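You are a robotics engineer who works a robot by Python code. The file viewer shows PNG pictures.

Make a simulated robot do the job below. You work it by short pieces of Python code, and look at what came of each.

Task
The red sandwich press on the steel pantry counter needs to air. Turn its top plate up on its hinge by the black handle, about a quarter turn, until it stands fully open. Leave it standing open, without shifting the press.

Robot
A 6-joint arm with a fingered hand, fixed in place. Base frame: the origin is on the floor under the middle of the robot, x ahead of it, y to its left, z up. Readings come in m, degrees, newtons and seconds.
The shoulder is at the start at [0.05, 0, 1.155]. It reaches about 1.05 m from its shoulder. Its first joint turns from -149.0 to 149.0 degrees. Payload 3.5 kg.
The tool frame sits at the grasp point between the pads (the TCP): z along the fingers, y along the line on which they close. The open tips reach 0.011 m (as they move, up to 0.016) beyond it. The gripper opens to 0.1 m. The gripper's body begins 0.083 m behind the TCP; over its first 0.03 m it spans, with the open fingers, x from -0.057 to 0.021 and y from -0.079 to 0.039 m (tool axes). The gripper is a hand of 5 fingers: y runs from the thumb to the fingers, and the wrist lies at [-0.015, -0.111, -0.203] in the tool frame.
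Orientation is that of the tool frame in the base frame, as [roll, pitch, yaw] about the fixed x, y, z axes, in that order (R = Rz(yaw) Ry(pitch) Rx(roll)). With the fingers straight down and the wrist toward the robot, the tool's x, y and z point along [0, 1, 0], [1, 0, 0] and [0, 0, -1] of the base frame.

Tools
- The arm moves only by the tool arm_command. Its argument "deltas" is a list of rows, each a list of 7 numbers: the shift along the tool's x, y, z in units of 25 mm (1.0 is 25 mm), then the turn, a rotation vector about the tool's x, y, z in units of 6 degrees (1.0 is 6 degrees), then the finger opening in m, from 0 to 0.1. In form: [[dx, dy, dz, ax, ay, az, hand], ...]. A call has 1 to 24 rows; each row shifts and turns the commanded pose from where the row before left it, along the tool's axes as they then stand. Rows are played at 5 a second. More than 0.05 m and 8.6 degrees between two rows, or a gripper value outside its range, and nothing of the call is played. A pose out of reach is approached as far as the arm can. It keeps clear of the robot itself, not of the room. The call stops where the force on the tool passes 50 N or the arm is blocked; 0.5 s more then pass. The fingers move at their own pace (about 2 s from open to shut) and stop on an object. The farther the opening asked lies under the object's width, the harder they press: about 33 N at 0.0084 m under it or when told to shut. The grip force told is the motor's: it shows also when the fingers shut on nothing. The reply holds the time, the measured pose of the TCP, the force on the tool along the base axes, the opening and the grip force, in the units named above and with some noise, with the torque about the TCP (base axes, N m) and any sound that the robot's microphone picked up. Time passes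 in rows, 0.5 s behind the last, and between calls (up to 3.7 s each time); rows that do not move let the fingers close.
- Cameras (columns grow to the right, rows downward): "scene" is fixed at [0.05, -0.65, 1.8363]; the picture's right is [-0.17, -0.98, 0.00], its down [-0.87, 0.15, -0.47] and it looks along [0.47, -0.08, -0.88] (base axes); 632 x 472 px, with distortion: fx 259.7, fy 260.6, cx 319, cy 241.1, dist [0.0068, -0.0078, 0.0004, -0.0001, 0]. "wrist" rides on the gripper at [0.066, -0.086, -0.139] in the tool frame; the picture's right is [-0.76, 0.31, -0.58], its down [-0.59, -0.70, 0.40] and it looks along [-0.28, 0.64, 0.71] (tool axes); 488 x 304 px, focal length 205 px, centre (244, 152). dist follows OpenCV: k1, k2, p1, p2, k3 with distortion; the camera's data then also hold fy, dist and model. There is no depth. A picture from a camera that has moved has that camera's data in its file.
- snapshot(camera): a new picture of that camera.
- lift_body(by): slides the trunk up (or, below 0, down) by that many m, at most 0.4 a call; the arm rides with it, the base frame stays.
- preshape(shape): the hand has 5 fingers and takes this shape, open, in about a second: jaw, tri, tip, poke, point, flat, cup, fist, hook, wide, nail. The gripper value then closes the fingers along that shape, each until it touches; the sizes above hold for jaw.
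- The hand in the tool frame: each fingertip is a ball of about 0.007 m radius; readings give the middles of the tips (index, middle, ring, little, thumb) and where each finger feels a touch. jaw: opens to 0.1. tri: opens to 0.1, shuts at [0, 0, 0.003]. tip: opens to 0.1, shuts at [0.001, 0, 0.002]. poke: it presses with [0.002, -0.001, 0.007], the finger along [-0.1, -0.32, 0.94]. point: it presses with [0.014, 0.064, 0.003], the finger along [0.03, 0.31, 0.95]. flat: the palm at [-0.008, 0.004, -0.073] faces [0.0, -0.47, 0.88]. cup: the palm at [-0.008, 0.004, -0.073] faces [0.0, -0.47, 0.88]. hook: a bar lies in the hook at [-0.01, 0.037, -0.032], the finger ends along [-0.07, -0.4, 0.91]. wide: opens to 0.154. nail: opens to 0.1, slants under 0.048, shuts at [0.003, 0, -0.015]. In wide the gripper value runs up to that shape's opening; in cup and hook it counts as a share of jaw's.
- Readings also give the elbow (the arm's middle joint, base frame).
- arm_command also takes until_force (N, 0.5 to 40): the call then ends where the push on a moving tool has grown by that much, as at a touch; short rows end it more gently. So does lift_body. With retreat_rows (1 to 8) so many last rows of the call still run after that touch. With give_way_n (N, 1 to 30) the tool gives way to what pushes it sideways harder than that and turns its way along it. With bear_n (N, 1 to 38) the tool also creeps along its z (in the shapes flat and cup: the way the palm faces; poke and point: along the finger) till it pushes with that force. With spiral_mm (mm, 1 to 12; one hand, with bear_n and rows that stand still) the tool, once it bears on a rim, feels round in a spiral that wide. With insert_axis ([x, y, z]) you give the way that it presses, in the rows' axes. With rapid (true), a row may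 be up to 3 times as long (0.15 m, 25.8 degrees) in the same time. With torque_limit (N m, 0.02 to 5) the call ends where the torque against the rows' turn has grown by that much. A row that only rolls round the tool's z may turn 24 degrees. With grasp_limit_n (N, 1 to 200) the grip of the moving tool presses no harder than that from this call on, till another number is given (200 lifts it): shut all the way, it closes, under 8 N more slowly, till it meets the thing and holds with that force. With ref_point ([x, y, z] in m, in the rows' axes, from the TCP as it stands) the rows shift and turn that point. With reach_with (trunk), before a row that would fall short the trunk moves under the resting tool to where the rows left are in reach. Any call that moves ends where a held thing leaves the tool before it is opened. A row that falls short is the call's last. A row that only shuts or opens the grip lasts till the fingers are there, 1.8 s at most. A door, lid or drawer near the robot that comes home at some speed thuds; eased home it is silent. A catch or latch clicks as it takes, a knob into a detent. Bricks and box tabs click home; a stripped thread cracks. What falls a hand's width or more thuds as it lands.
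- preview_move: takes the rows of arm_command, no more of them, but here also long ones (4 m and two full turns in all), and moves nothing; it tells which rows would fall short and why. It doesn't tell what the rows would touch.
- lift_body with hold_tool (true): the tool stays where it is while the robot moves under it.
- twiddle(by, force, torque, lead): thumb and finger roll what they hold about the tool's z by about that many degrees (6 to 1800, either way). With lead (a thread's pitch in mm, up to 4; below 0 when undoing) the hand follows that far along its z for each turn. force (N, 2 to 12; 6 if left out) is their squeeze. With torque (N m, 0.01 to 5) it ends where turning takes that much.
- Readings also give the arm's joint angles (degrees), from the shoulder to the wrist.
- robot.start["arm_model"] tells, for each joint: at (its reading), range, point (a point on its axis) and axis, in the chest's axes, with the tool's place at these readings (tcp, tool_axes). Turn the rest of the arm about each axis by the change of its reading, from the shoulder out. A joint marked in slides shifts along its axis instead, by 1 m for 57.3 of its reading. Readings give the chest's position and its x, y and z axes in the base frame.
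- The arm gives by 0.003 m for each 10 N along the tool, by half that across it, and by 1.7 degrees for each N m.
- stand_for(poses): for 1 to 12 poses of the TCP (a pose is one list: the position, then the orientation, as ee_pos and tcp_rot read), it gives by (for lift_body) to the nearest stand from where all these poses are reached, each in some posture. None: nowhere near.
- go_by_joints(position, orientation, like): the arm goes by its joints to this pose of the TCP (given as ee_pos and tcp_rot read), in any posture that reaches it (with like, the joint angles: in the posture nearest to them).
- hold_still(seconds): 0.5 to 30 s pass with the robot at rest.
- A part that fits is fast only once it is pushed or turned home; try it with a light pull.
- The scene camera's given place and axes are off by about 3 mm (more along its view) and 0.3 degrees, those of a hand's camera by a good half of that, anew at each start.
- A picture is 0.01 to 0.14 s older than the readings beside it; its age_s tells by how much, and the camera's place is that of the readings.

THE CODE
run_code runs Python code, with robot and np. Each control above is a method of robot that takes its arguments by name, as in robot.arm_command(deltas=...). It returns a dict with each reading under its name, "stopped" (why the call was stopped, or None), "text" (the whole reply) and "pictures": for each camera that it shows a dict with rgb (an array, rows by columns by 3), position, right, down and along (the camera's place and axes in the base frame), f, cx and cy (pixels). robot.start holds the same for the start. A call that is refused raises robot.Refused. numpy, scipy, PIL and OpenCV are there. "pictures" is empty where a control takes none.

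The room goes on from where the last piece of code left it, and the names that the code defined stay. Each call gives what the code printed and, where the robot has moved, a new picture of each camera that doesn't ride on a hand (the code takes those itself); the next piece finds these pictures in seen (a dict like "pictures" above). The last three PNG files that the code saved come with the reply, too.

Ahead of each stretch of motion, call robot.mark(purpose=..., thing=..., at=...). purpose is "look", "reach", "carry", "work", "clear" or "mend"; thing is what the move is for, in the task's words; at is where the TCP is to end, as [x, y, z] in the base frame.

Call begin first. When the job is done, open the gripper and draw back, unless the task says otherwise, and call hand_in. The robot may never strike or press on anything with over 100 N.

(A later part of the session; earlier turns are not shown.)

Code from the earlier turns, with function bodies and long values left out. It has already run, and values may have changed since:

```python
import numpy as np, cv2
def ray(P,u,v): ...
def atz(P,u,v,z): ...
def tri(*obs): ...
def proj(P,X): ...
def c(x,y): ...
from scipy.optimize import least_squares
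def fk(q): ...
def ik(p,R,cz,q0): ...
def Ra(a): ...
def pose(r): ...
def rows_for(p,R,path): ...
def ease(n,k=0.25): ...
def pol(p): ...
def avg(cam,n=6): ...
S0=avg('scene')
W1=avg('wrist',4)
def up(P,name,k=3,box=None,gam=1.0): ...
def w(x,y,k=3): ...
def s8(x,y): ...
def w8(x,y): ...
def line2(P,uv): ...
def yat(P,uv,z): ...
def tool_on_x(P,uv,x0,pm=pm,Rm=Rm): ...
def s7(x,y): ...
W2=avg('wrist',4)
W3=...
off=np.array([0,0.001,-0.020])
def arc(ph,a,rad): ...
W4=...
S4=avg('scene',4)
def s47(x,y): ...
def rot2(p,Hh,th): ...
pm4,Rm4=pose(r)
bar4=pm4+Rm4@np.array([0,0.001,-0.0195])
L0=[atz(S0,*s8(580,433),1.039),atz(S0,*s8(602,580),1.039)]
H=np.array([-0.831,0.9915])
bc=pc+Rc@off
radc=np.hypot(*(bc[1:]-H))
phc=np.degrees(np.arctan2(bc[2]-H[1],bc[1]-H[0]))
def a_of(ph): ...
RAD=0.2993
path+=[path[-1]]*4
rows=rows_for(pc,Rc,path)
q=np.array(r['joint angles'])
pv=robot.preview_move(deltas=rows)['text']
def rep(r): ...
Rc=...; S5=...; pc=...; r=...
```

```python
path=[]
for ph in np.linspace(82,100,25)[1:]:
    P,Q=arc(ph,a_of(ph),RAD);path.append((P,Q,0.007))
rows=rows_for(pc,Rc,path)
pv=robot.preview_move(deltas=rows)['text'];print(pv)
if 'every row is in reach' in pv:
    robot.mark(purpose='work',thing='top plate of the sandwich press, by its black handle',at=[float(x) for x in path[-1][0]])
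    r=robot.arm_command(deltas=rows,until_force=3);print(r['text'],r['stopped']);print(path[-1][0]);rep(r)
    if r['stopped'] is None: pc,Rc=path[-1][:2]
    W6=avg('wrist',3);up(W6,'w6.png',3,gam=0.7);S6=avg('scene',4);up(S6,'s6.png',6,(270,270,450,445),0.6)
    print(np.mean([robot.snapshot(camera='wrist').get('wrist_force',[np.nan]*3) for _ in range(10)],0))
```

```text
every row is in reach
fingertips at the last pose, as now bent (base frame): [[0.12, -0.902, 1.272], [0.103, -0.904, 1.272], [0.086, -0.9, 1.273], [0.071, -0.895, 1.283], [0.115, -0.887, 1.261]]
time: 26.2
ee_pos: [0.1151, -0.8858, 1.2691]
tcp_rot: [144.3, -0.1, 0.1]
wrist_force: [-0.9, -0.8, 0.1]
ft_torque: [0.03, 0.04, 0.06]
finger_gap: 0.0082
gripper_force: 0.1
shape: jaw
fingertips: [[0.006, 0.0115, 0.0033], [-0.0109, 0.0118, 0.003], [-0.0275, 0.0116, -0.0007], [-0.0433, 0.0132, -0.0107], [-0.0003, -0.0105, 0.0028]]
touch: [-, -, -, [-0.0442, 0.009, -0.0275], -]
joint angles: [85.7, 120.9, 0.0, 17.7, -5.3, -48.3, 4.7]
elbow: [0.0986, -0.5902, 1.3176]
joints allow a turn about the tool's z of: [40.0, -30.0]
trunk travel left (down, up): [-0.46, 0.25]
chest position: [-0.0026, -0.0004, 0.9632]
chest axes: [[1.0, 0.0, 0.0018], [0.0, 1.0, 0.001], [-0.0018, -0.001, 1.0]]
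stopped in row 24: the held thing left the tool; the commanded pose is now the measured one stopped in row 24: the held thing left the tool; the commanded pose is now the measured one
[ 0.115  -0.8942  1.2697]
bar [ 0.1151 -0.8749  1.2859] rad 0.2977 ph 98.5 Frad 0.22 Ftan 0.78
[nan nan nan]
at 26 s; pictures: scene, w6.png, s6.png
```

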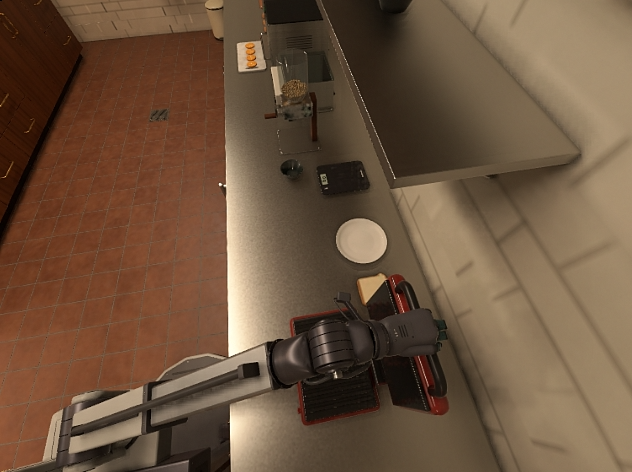

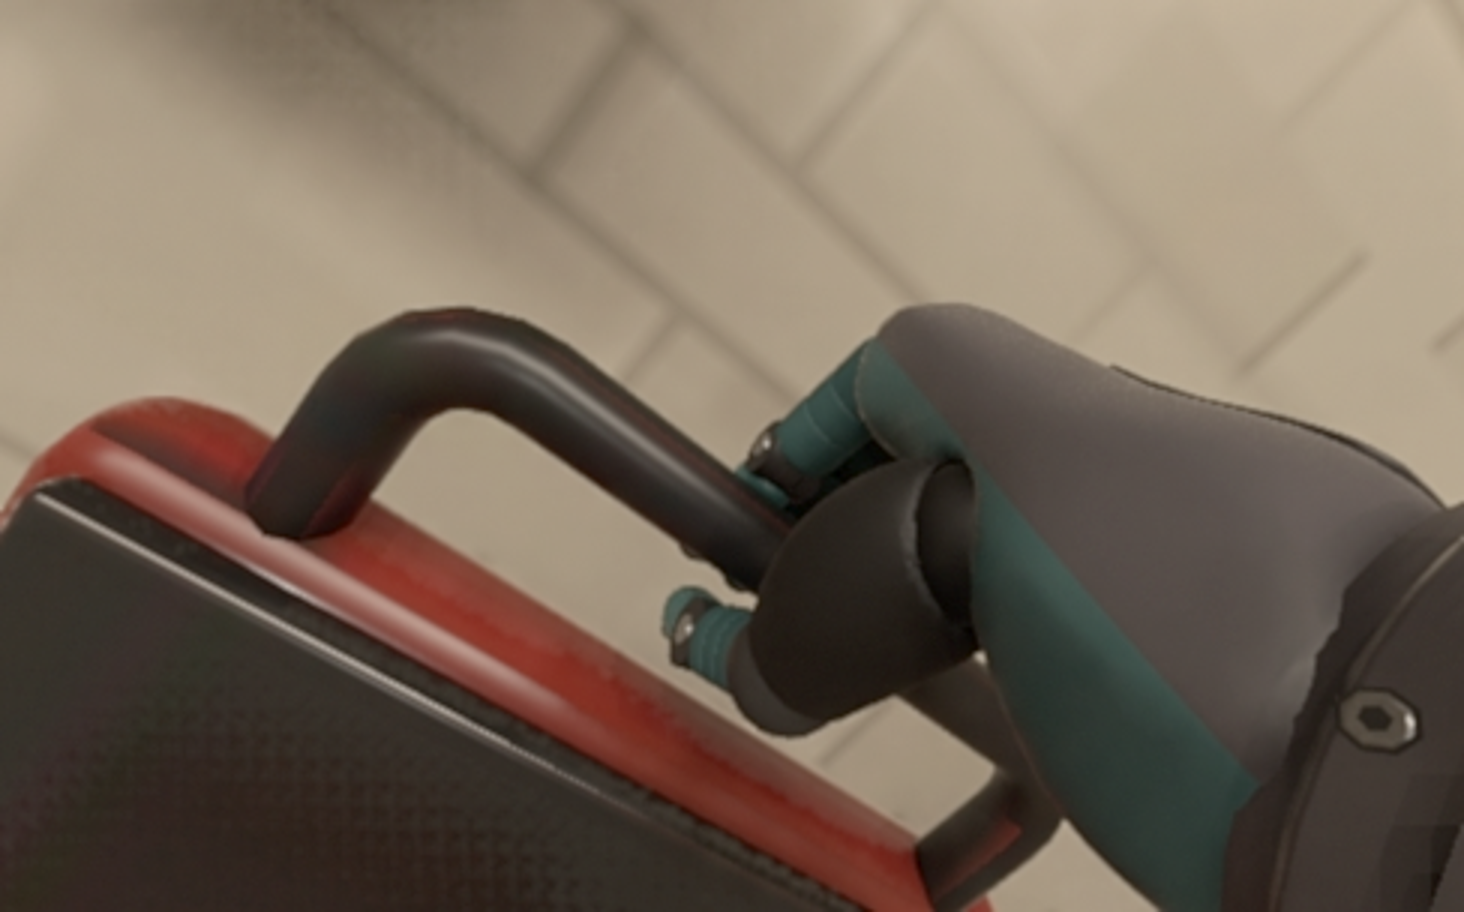

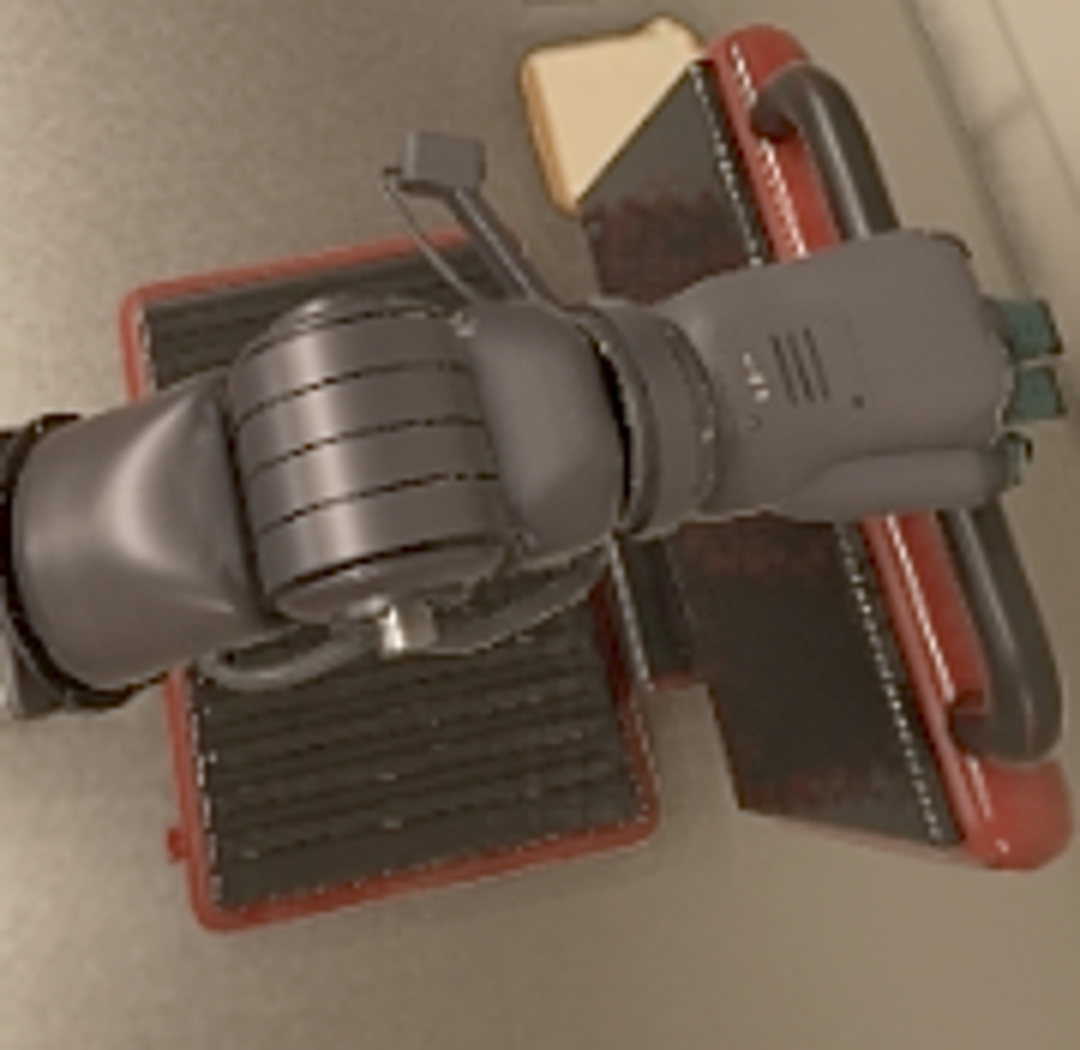

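```python
def s6(x,y): return (270+(x+.5)/6-.5,270+(y+.5)/6-.5)
def bar_from(P,uvs):
    out=[]
    for uv in uvs:
        o,d=ray(P,*uv);o=o[1:];d=d[1:]/np.linalg.norm(d[1:])
        m=o-H;b=m@d;t=-b-np.sqrt(b*b-(m@m-0.2985**2));p=o+t*d
        out.append((p.round(4),np.degrees(np.arctan2(*(p-H)[::-1])).round(1)))
    return out
print('S5',bar_from(S5,[s6(610,200),s6(722,600),s6(765,745)]))
print('S6',bar_from(S6,[s6(860,200),s6(985,560),s6(1020,670)]))
print('W6',bar_from(W6,[w(580,415),w(720,515)]))
pm6,Rm6=pose(r)
for p,_ in bar_from(S6,[s6(860,200),s6(985,560)]): print(Rm6.T@(np.r_[0.115,p]-pm6))
print('base corner px S4,S6',s47(245,980),s6(215,932))
```

```text
S5 [(array([-0.7853,  1.2865]), np.float64(81.2)), (array([-0.786 ,  1.2866]), np.float64(81.3)), (array([-0.787 ,  1.2867]), np.float64(81.5))]
S6 [(array([-0.8724,  1.2871]), np.float64(98.0)), (array([-0.8721,  1.2872]), np.float64(97.9)), (array([-0.871 ,  1.2873]), np.float64(97.7))]
W6 [(array([-0.876 ,  1.2866]), np.float64(98.7)), (array([-0.8798,  1.286 ]), np.float64(99.4))]
[-0.     -0.0004 -0.0224]
[-0.     -0.0006 -0.0227]
base corner px S4,S6 (304.57142857142856, 424.57142857142856) (305.4166666666667, 424.91666666666663)
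at 26 s; pictures: none, as the robot has not moved
```

```python
pc,Rc=pose(r)
b=pc+Rc@off;ph1=np.degrees(np.arctan2(b[2]-H[1],b[1]-H[0]));rad1=np.hypot(*(b[1:]-H));a1=r['tcp_rot'][0]-90
path=[]
for s_ in np.linspace(0,1,25)[1:]:
    P,Q=arc(ph1+11.5*s_,a1-11*s_,rad1+(RAD-rad1)*min(1,4*s_));path.append((P,Q,0.007))
rows=rows_for(pc,Rc,path)
pv=robot.preview_move(deltas=rows)['text'];print(pv)
if 'every row is in reach' in pv:
    robot.mark(purpose='work',thing='top plate of the sandwich press, by its black handle',at=[float(x) for x in path[-1][0]])
    r=robot.arm_command(deltas=rows,until_force=2.5);print(r['text']);print(path[-1][0]);rep(r)
    if r['stopped'] is None: pc,Rc=path[-1][:2]
    W7=avg('wrist',3);up(W7,'w7.png',3,gam=0.7);S7=avg('scene',4);up(S7,'s7.png',6,(270,260,480,445),0.6)
```

```text
every row is in reach
fingertips at the last pose, as now bent (base frame): [[0.12, -0.956, 1.264], [0.103, -0.956, 1.264], [0.087, -0.954, 1.266], [0.071, -0.948, 1.275], [0.114, -0.941, 1.248]]
time: 31.5
ee_pos: [0.1138, -0.9455, 1.2579]
tcp_rot: [133.6, 0.1, 0.1]
wrist_force: [0.5, 1.2, -0.9]
ft_torque: [-0.01, 0.04, 0.0]
finger_gap: 0.0087
gripper_force: 0.0
shape: jaw
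fingertips: [[0.006, 0.0115, 0.0033], [-0.0109, 0.0118, 0.003], [-0.0275, 0.0116, -0.0007], [-0.0433, 0.0132, -0.0107], [0.0006, -0.0102, 0.0019]]
touch: [-, -, -, -, [0.0061, -0.0229, -0.0579]]
joint angles: [86.0, 116.0, 0.0, 18.6, -7.2, -32.8, 6.3]
elbow: [0.095, -0.6311, 1.274]
joints allow a turn about the tool's z of: [30.0, -20.0]
trunk travel left (down, up): [-0.46, 0.25]
chest position: [-0.0024, -0.0002, 0.9632]
chest axes: [[1.0, 0.0, 0.0017], [0.0, 1.0, 0.0008], [-0.0017, -0.0008, 1.0]]
[ 0.115  -0.9472  1.2583]
bar [ 0.1138 -0.9317  1.2724] rad 0.2984 ph 109.7 Frad -1.25 Ftan -0.83
at 31 s; pictures: scene, w7.png, s7.png
```

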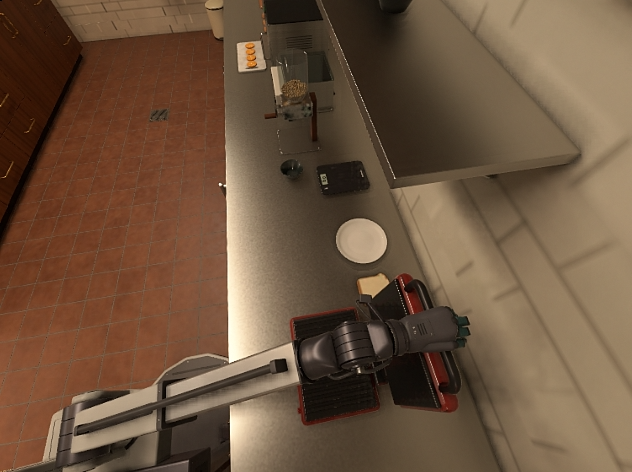

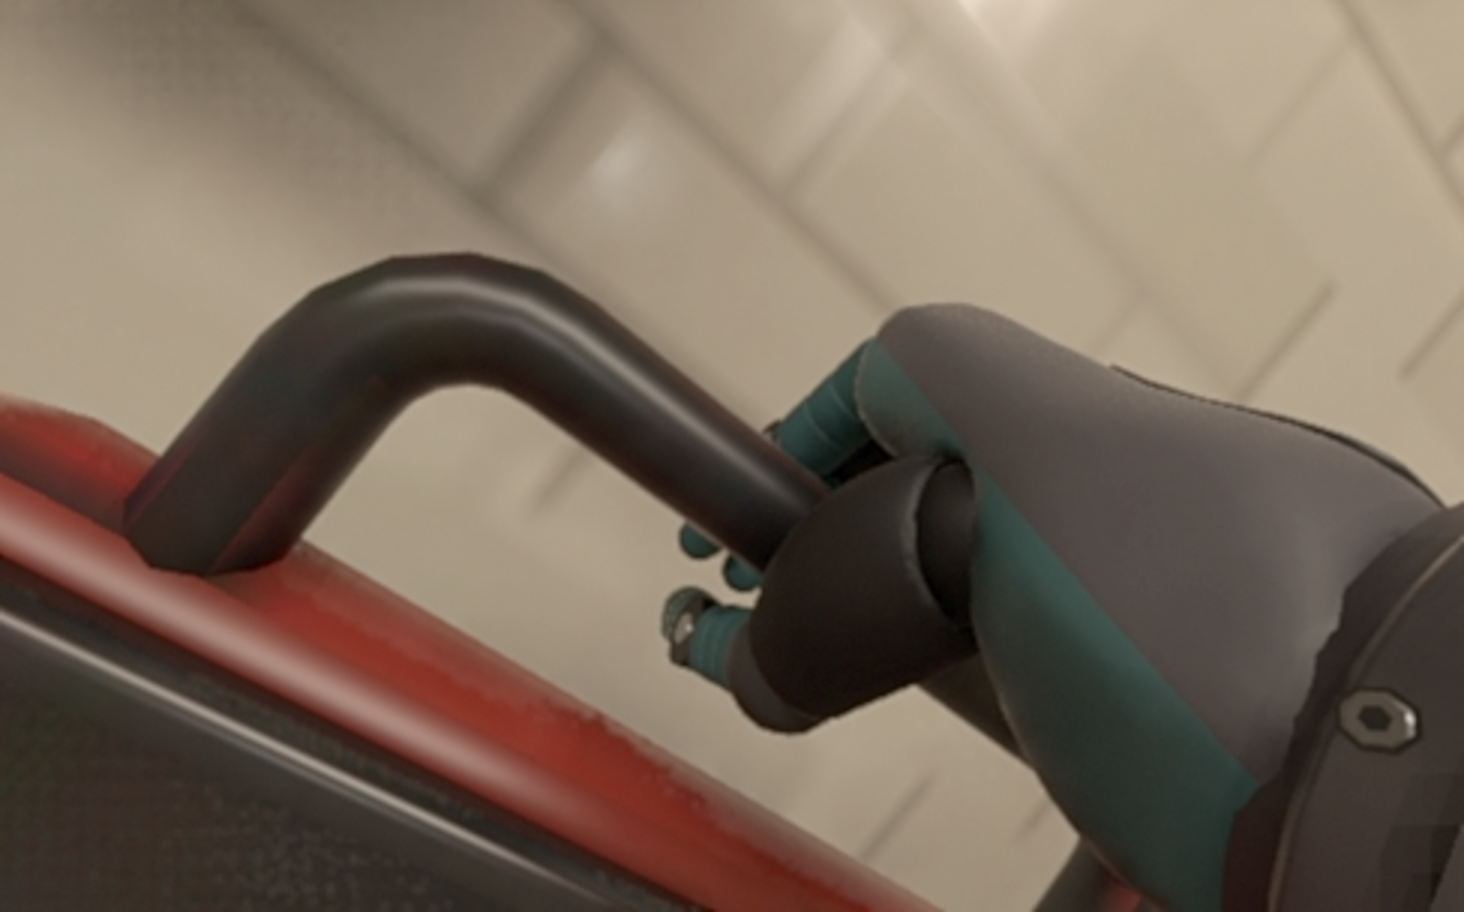

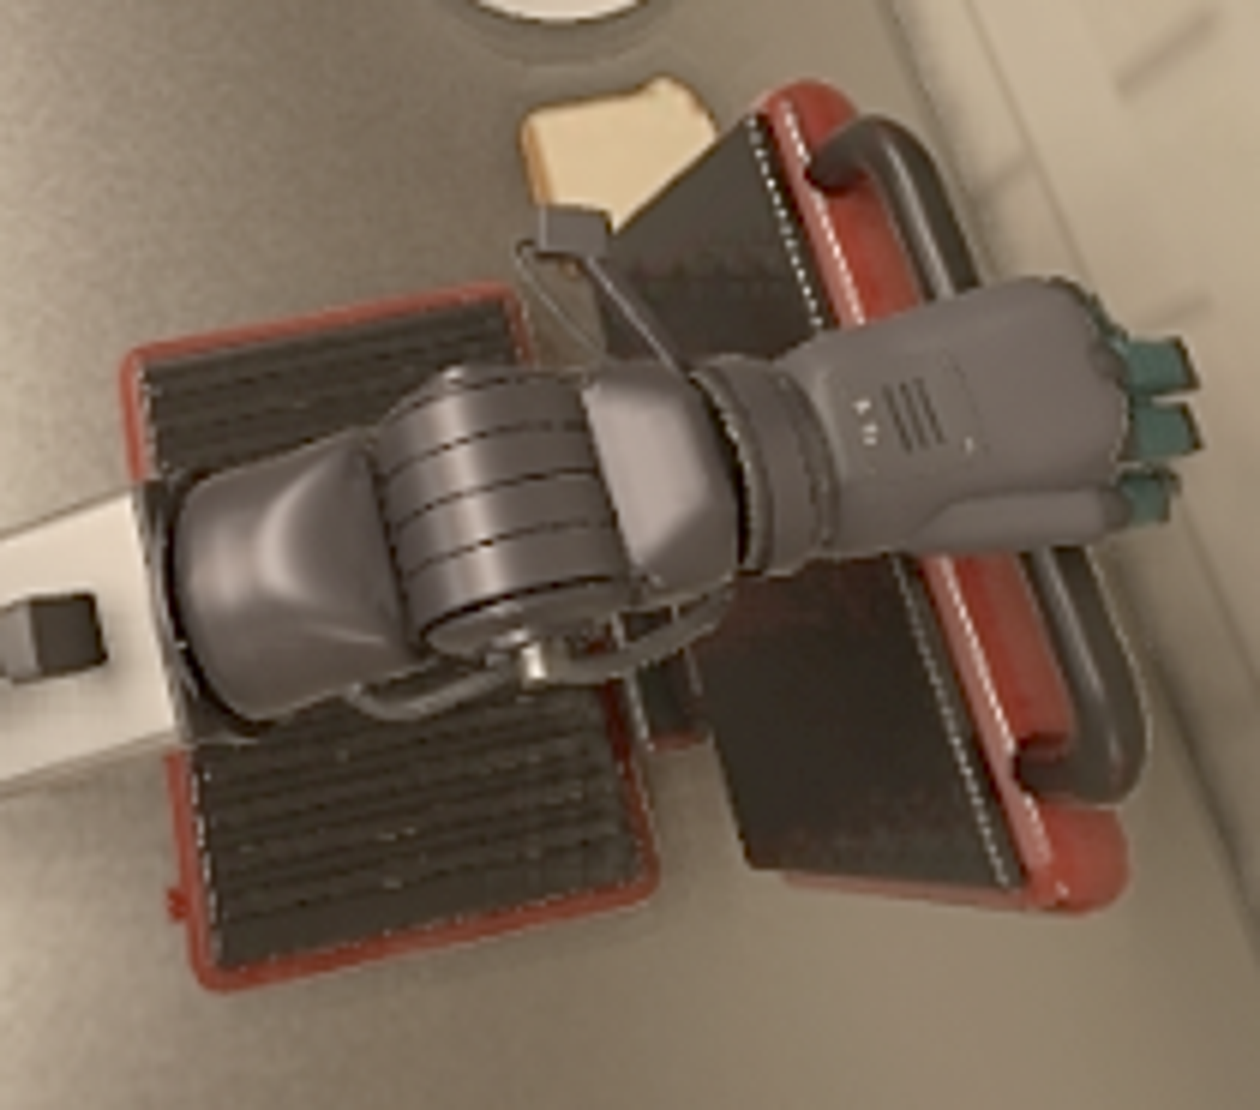

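```python
def s76(x,y): return (270+(x+.5)/6-.5,260+(y+.5)/6-.5)
pm7,Rm7=pose(r)
B=bar_from(S7,[s76(935,250),s76(1065,590),s76(1095,680)]);print(B)
for p,_ in B: print(Rm7.T@(np.r_[0.115,p]-pm7))
h=robot.hold_still(seconds=1.0);print(h['text']);rep(h)
```

```text
[(array([-0.9026,  1.2813]), np.float64(103.9)), (array([-0.9036,  1.281 ]), np.float64(104.1)), (array([-0.9023,  1.2814]), np.float64(103.8))]
[ 0.0012 -0.0126 -0.0472]
[ 0.0012 -0.0122 -0.0463]
[ 0.0012 -0.0128 -0.0475]
time: 32.5
ee_pos: [0.1137, -0.9455, 1.2577]
tcp_rot: [133.5, 0.2, 0.0]
wrist_force: [0.1, 1.2, -0.5]
mean force: [0.35, 1.59, 0.28]
ft_torque: [-0.1, 0.02, 0.0]
finger_gap: 0.0074
gripper_force: 0.0
shape: jaw
fingertips: [[0.006, 0.0115, 0.0033], [-0.0109, 0.0118, 0.003], [-0.0275, 0.0116, -0.0007], [-0.0433, 0.0132, -0.0107], [0.0, -0.0129, 0.0031]]
touch: [-, -, -, -, [0.0051, -0.0232, -0.0574]]
joint angles: [86.0, 116.0, 0.0, 18.6, -7.2, -32.7, 6.3]
elbow: [0.092, -0.6313, 1.2734]
trunk travel left (down, up): [-0.46, 0.25]
chest position: [-0.0025, -0.0003, 0.9632]
chest axes: [[1.0, 0.0, 0.0017], [0.0, 1.0, 0.0009], [-0.0017, -0.0009, 1.0]]
bar [ 0.1138 -0.9317  1.2722] rad 0.2982 ph 109.7 Frad -0.27 Ftan -1.59
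at 32 s; pictures: scene
```

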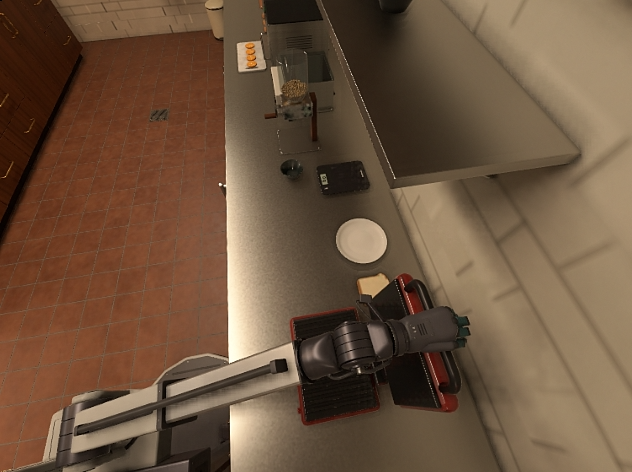

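```python
pc,Rc=path[-1][:2]
bt0=np.array([0,-0.0125,-0.047])
way=[(-.0115,-.045,.016),(-.009,-.040,.025),(-.006,-.034,.030),(-.003,-.027,.034),(-.001,-.019,.038),(0,-.010,.042),(0,0,.044),(0,.012,.046),(0,.027,.050)]
out=[(pc+Rc@(bt0-np.array([0,y,z])),Rc,g) for y,z,g in way]
pA=out[-1][0];pE=np.array([0.115,-0.72,1.39]);pM=pA-Rc[:,2]*0.07
v=np.array([.8,1,1.15,1.2,1.2,1.1,.9,.65,.4,.15]);ss=np.cumsum(v)/v.sum()
for i,s_ in enumerate(ss):
    out.append(((1-s_)**2*pA+2*s_*(1-s_)*pM+s_**2*pE,Rc,min(0.1,0.05+0.008*(i+1))))
rows=rows_for(pc,Rc,out)
pv=robot.preview_move(deltas=rows)['text'];print(pv)
if 'every row is in reach' in pv:
    robot.mark(purpose='clear',thing='black handle of the sandwich press',at=[float(x) for x in pE])
    r=robot.arm_command(deltas=rows);print(r['text'])
    W8=avg('wrist',3);up(W8,'w8.png',3,gam=0.7);S8=avg('scene',4);up(S8,'s8.png',6,(270,260,480,445),0.6)
```

```text
every row is in reach
fingertips at the last pose, as now bent (base frame): [[0.121, -0.729, 1.396], [0.104, -0.729, 1.396], [0.088, -0.727, 1.398], [0.072, -0.72, 1.407], [0.115, -0.714, 1.379]]
time: 36.7
ee_pos: [0.1151, -0.7187, 1.3905]
tcp_rot: [133.6, 0.0, 0.2]
wrist_force: [-0.8, 0.4, -0.5]
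ft_torque: [-0.01, -0.02, -0.04]
finger_gap: 0.1
gripper_force: 0.0
shape: jaw
fingertips: [[0.0058, 0.0563, 0.0002], [-0.0106, 0.0566, 0.004], [-0.0278, 0.0569, 0.0011], [-0.0437, 0.0533, -0.0206], [-0.0001, -0.0577, 0.0029]]
joint angles: [84.0, 134.3, 0.0, 12.3, -7.5, -51.2, 5.2]
elbow: [0.0946, -0.4239, 1.3803]
joints allow a turn about the tool's z of: [90.0, -80.0]
trunk travel left (down, up): [-0.46, 0.25]
chest position: [-0.0025, 0.0001, 0.9632]
chest axes: [[1.0, 0.0, 0.0017], [0.0, 1.0, 0.0006], [-0.0017, -0.0006, 1.0]]
at 37 s; pictures: scene, w8.png, s8.png
```

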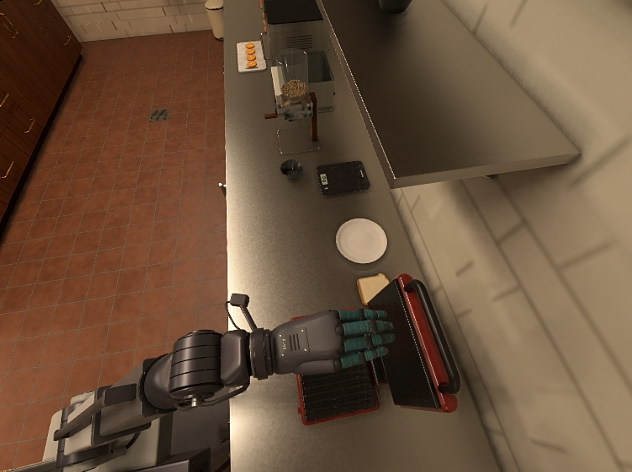

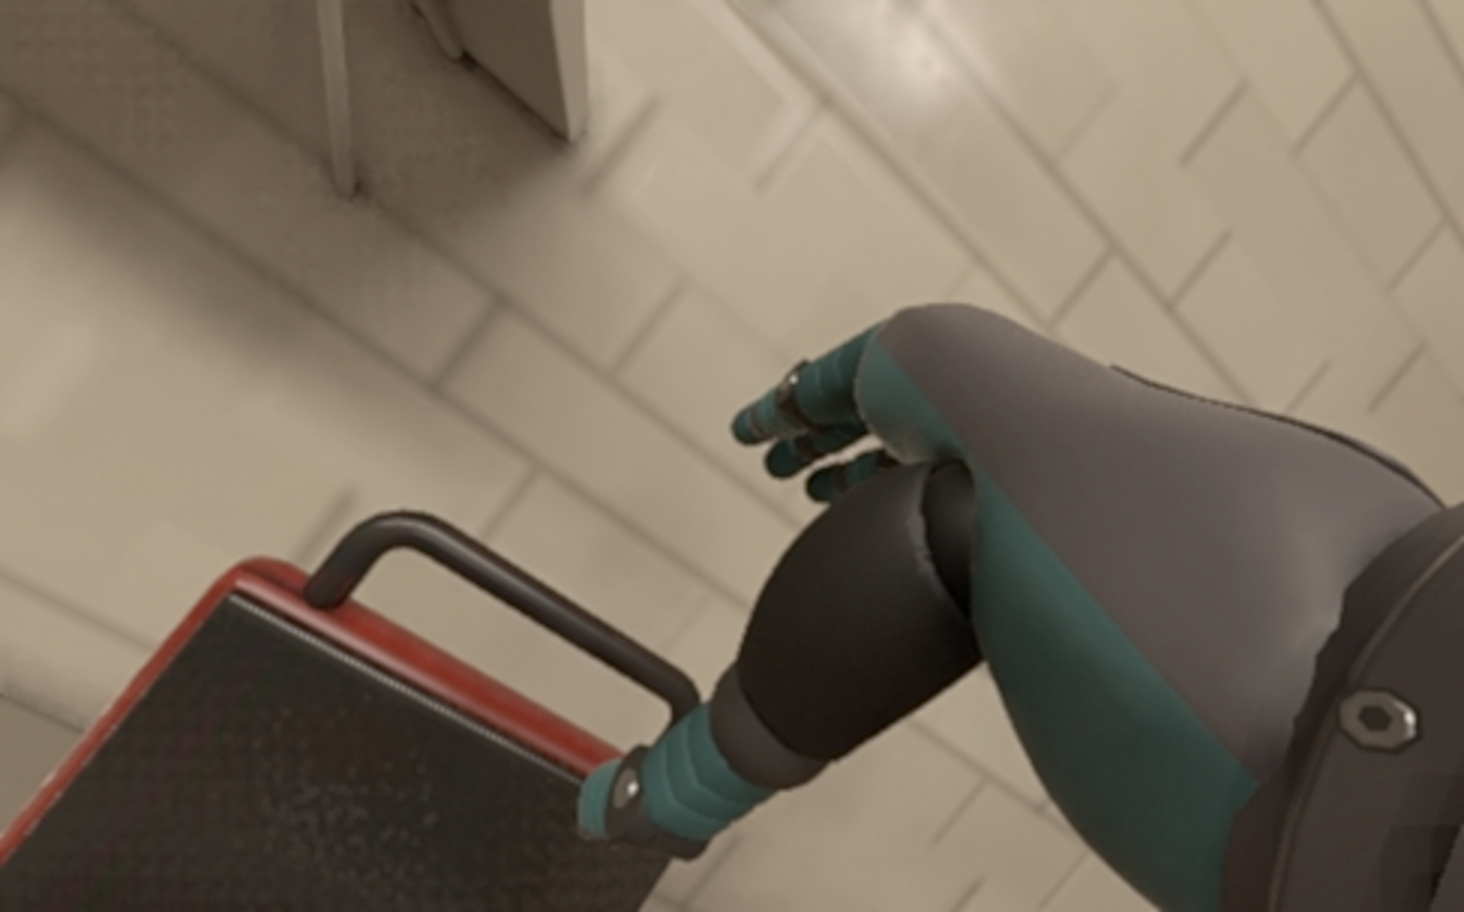

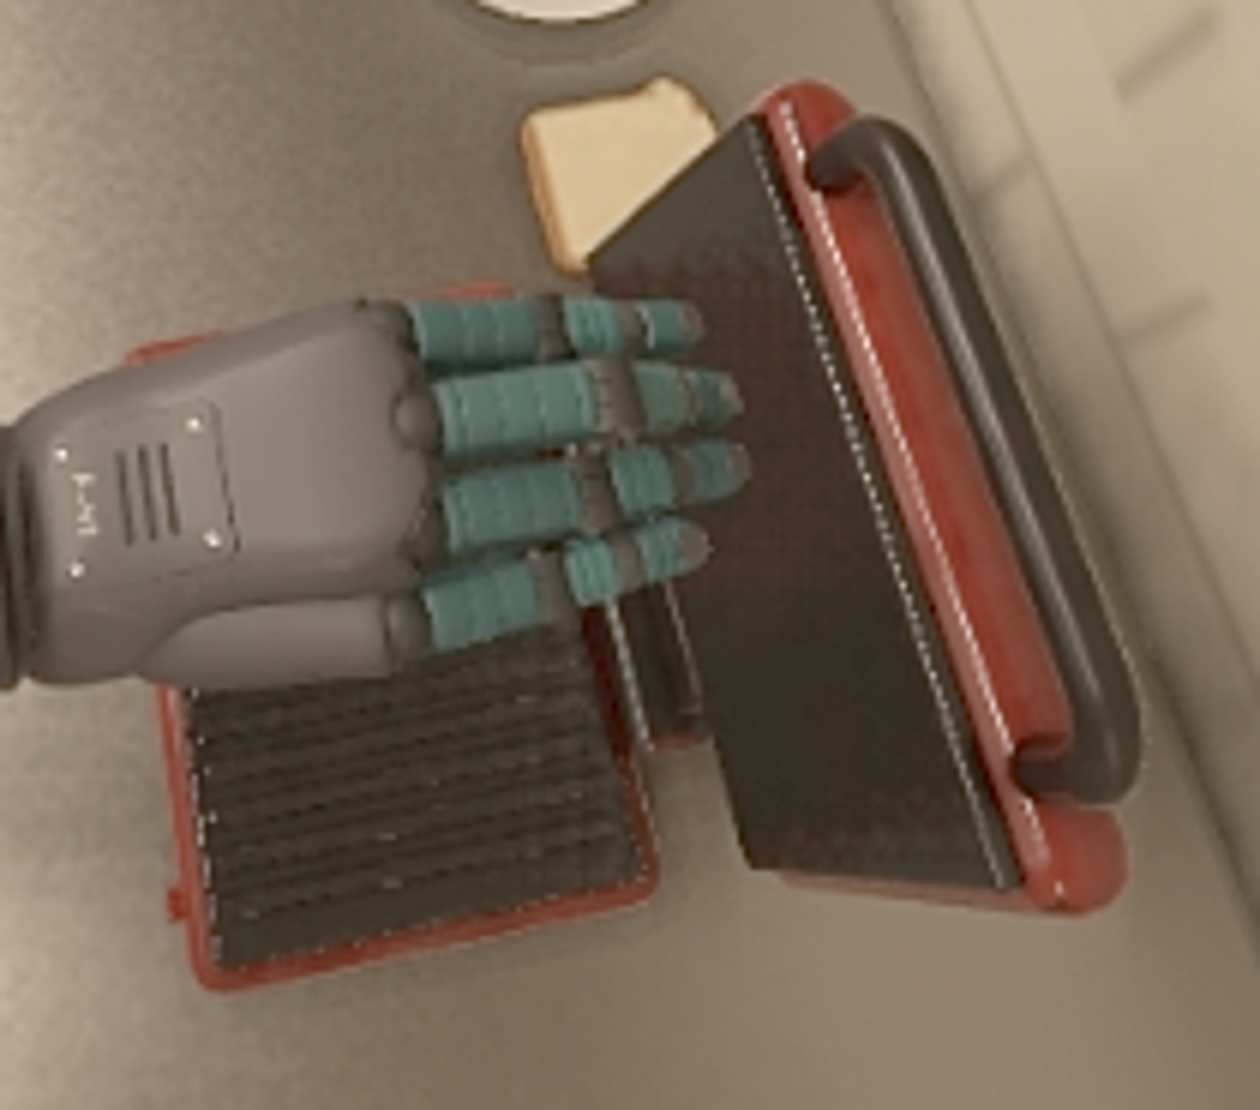

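```python
robot.hold_still(seconds=2.0)
S9=avg('scene',4)
print('bar',bar_from(S9,[s76(935,250),s76(1000,425),s76(1092,680)]))
print('lid corner change px',np.abs(S9['rgb'][275:415,400:465].astype(float)-S8['rgb'][275:415,400:465]).mean())
print('base now: front',atz(S9,*s76(180,830),0.945),'side',atz(S9,*s76(430,945),0.945),'other side',atz(S9,*s76(480,286),0.945))
print('start lid: front',atz(S0,*s8(300,800),1.015),'side',atz(S0,*s8(700,1008),1.015),'other side',atz(S0,*s8(600,73),1.015))
```

```text
bar [(array([-0.9026,  1.2813]), np.float64(103.9)), (array([-0.9024,  1.2813]), np.float64(103.8)), (array([-0.9012,  1.2816]), np.float64(103.6))]
lid corner change px 0.4758241758241758
base now: front [ 0.0189 -0.5866  0.945 ] side [-0.0481 -0.6972  0.945 ] other side [ 0.2517 -0.7922  0.945 ]
start lid: front [ 0.0303 -0.5859  1.015 ] side [-0.0505 -0.7068  1.015 ] other side [ 0.2552 -0.7366  1.015 ]
at 39 s; pictures: scene
```

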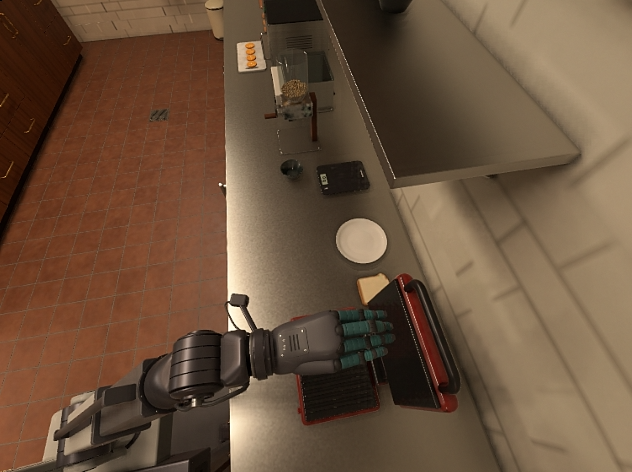

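Request:
hand_in()

```text
Handed in.
```

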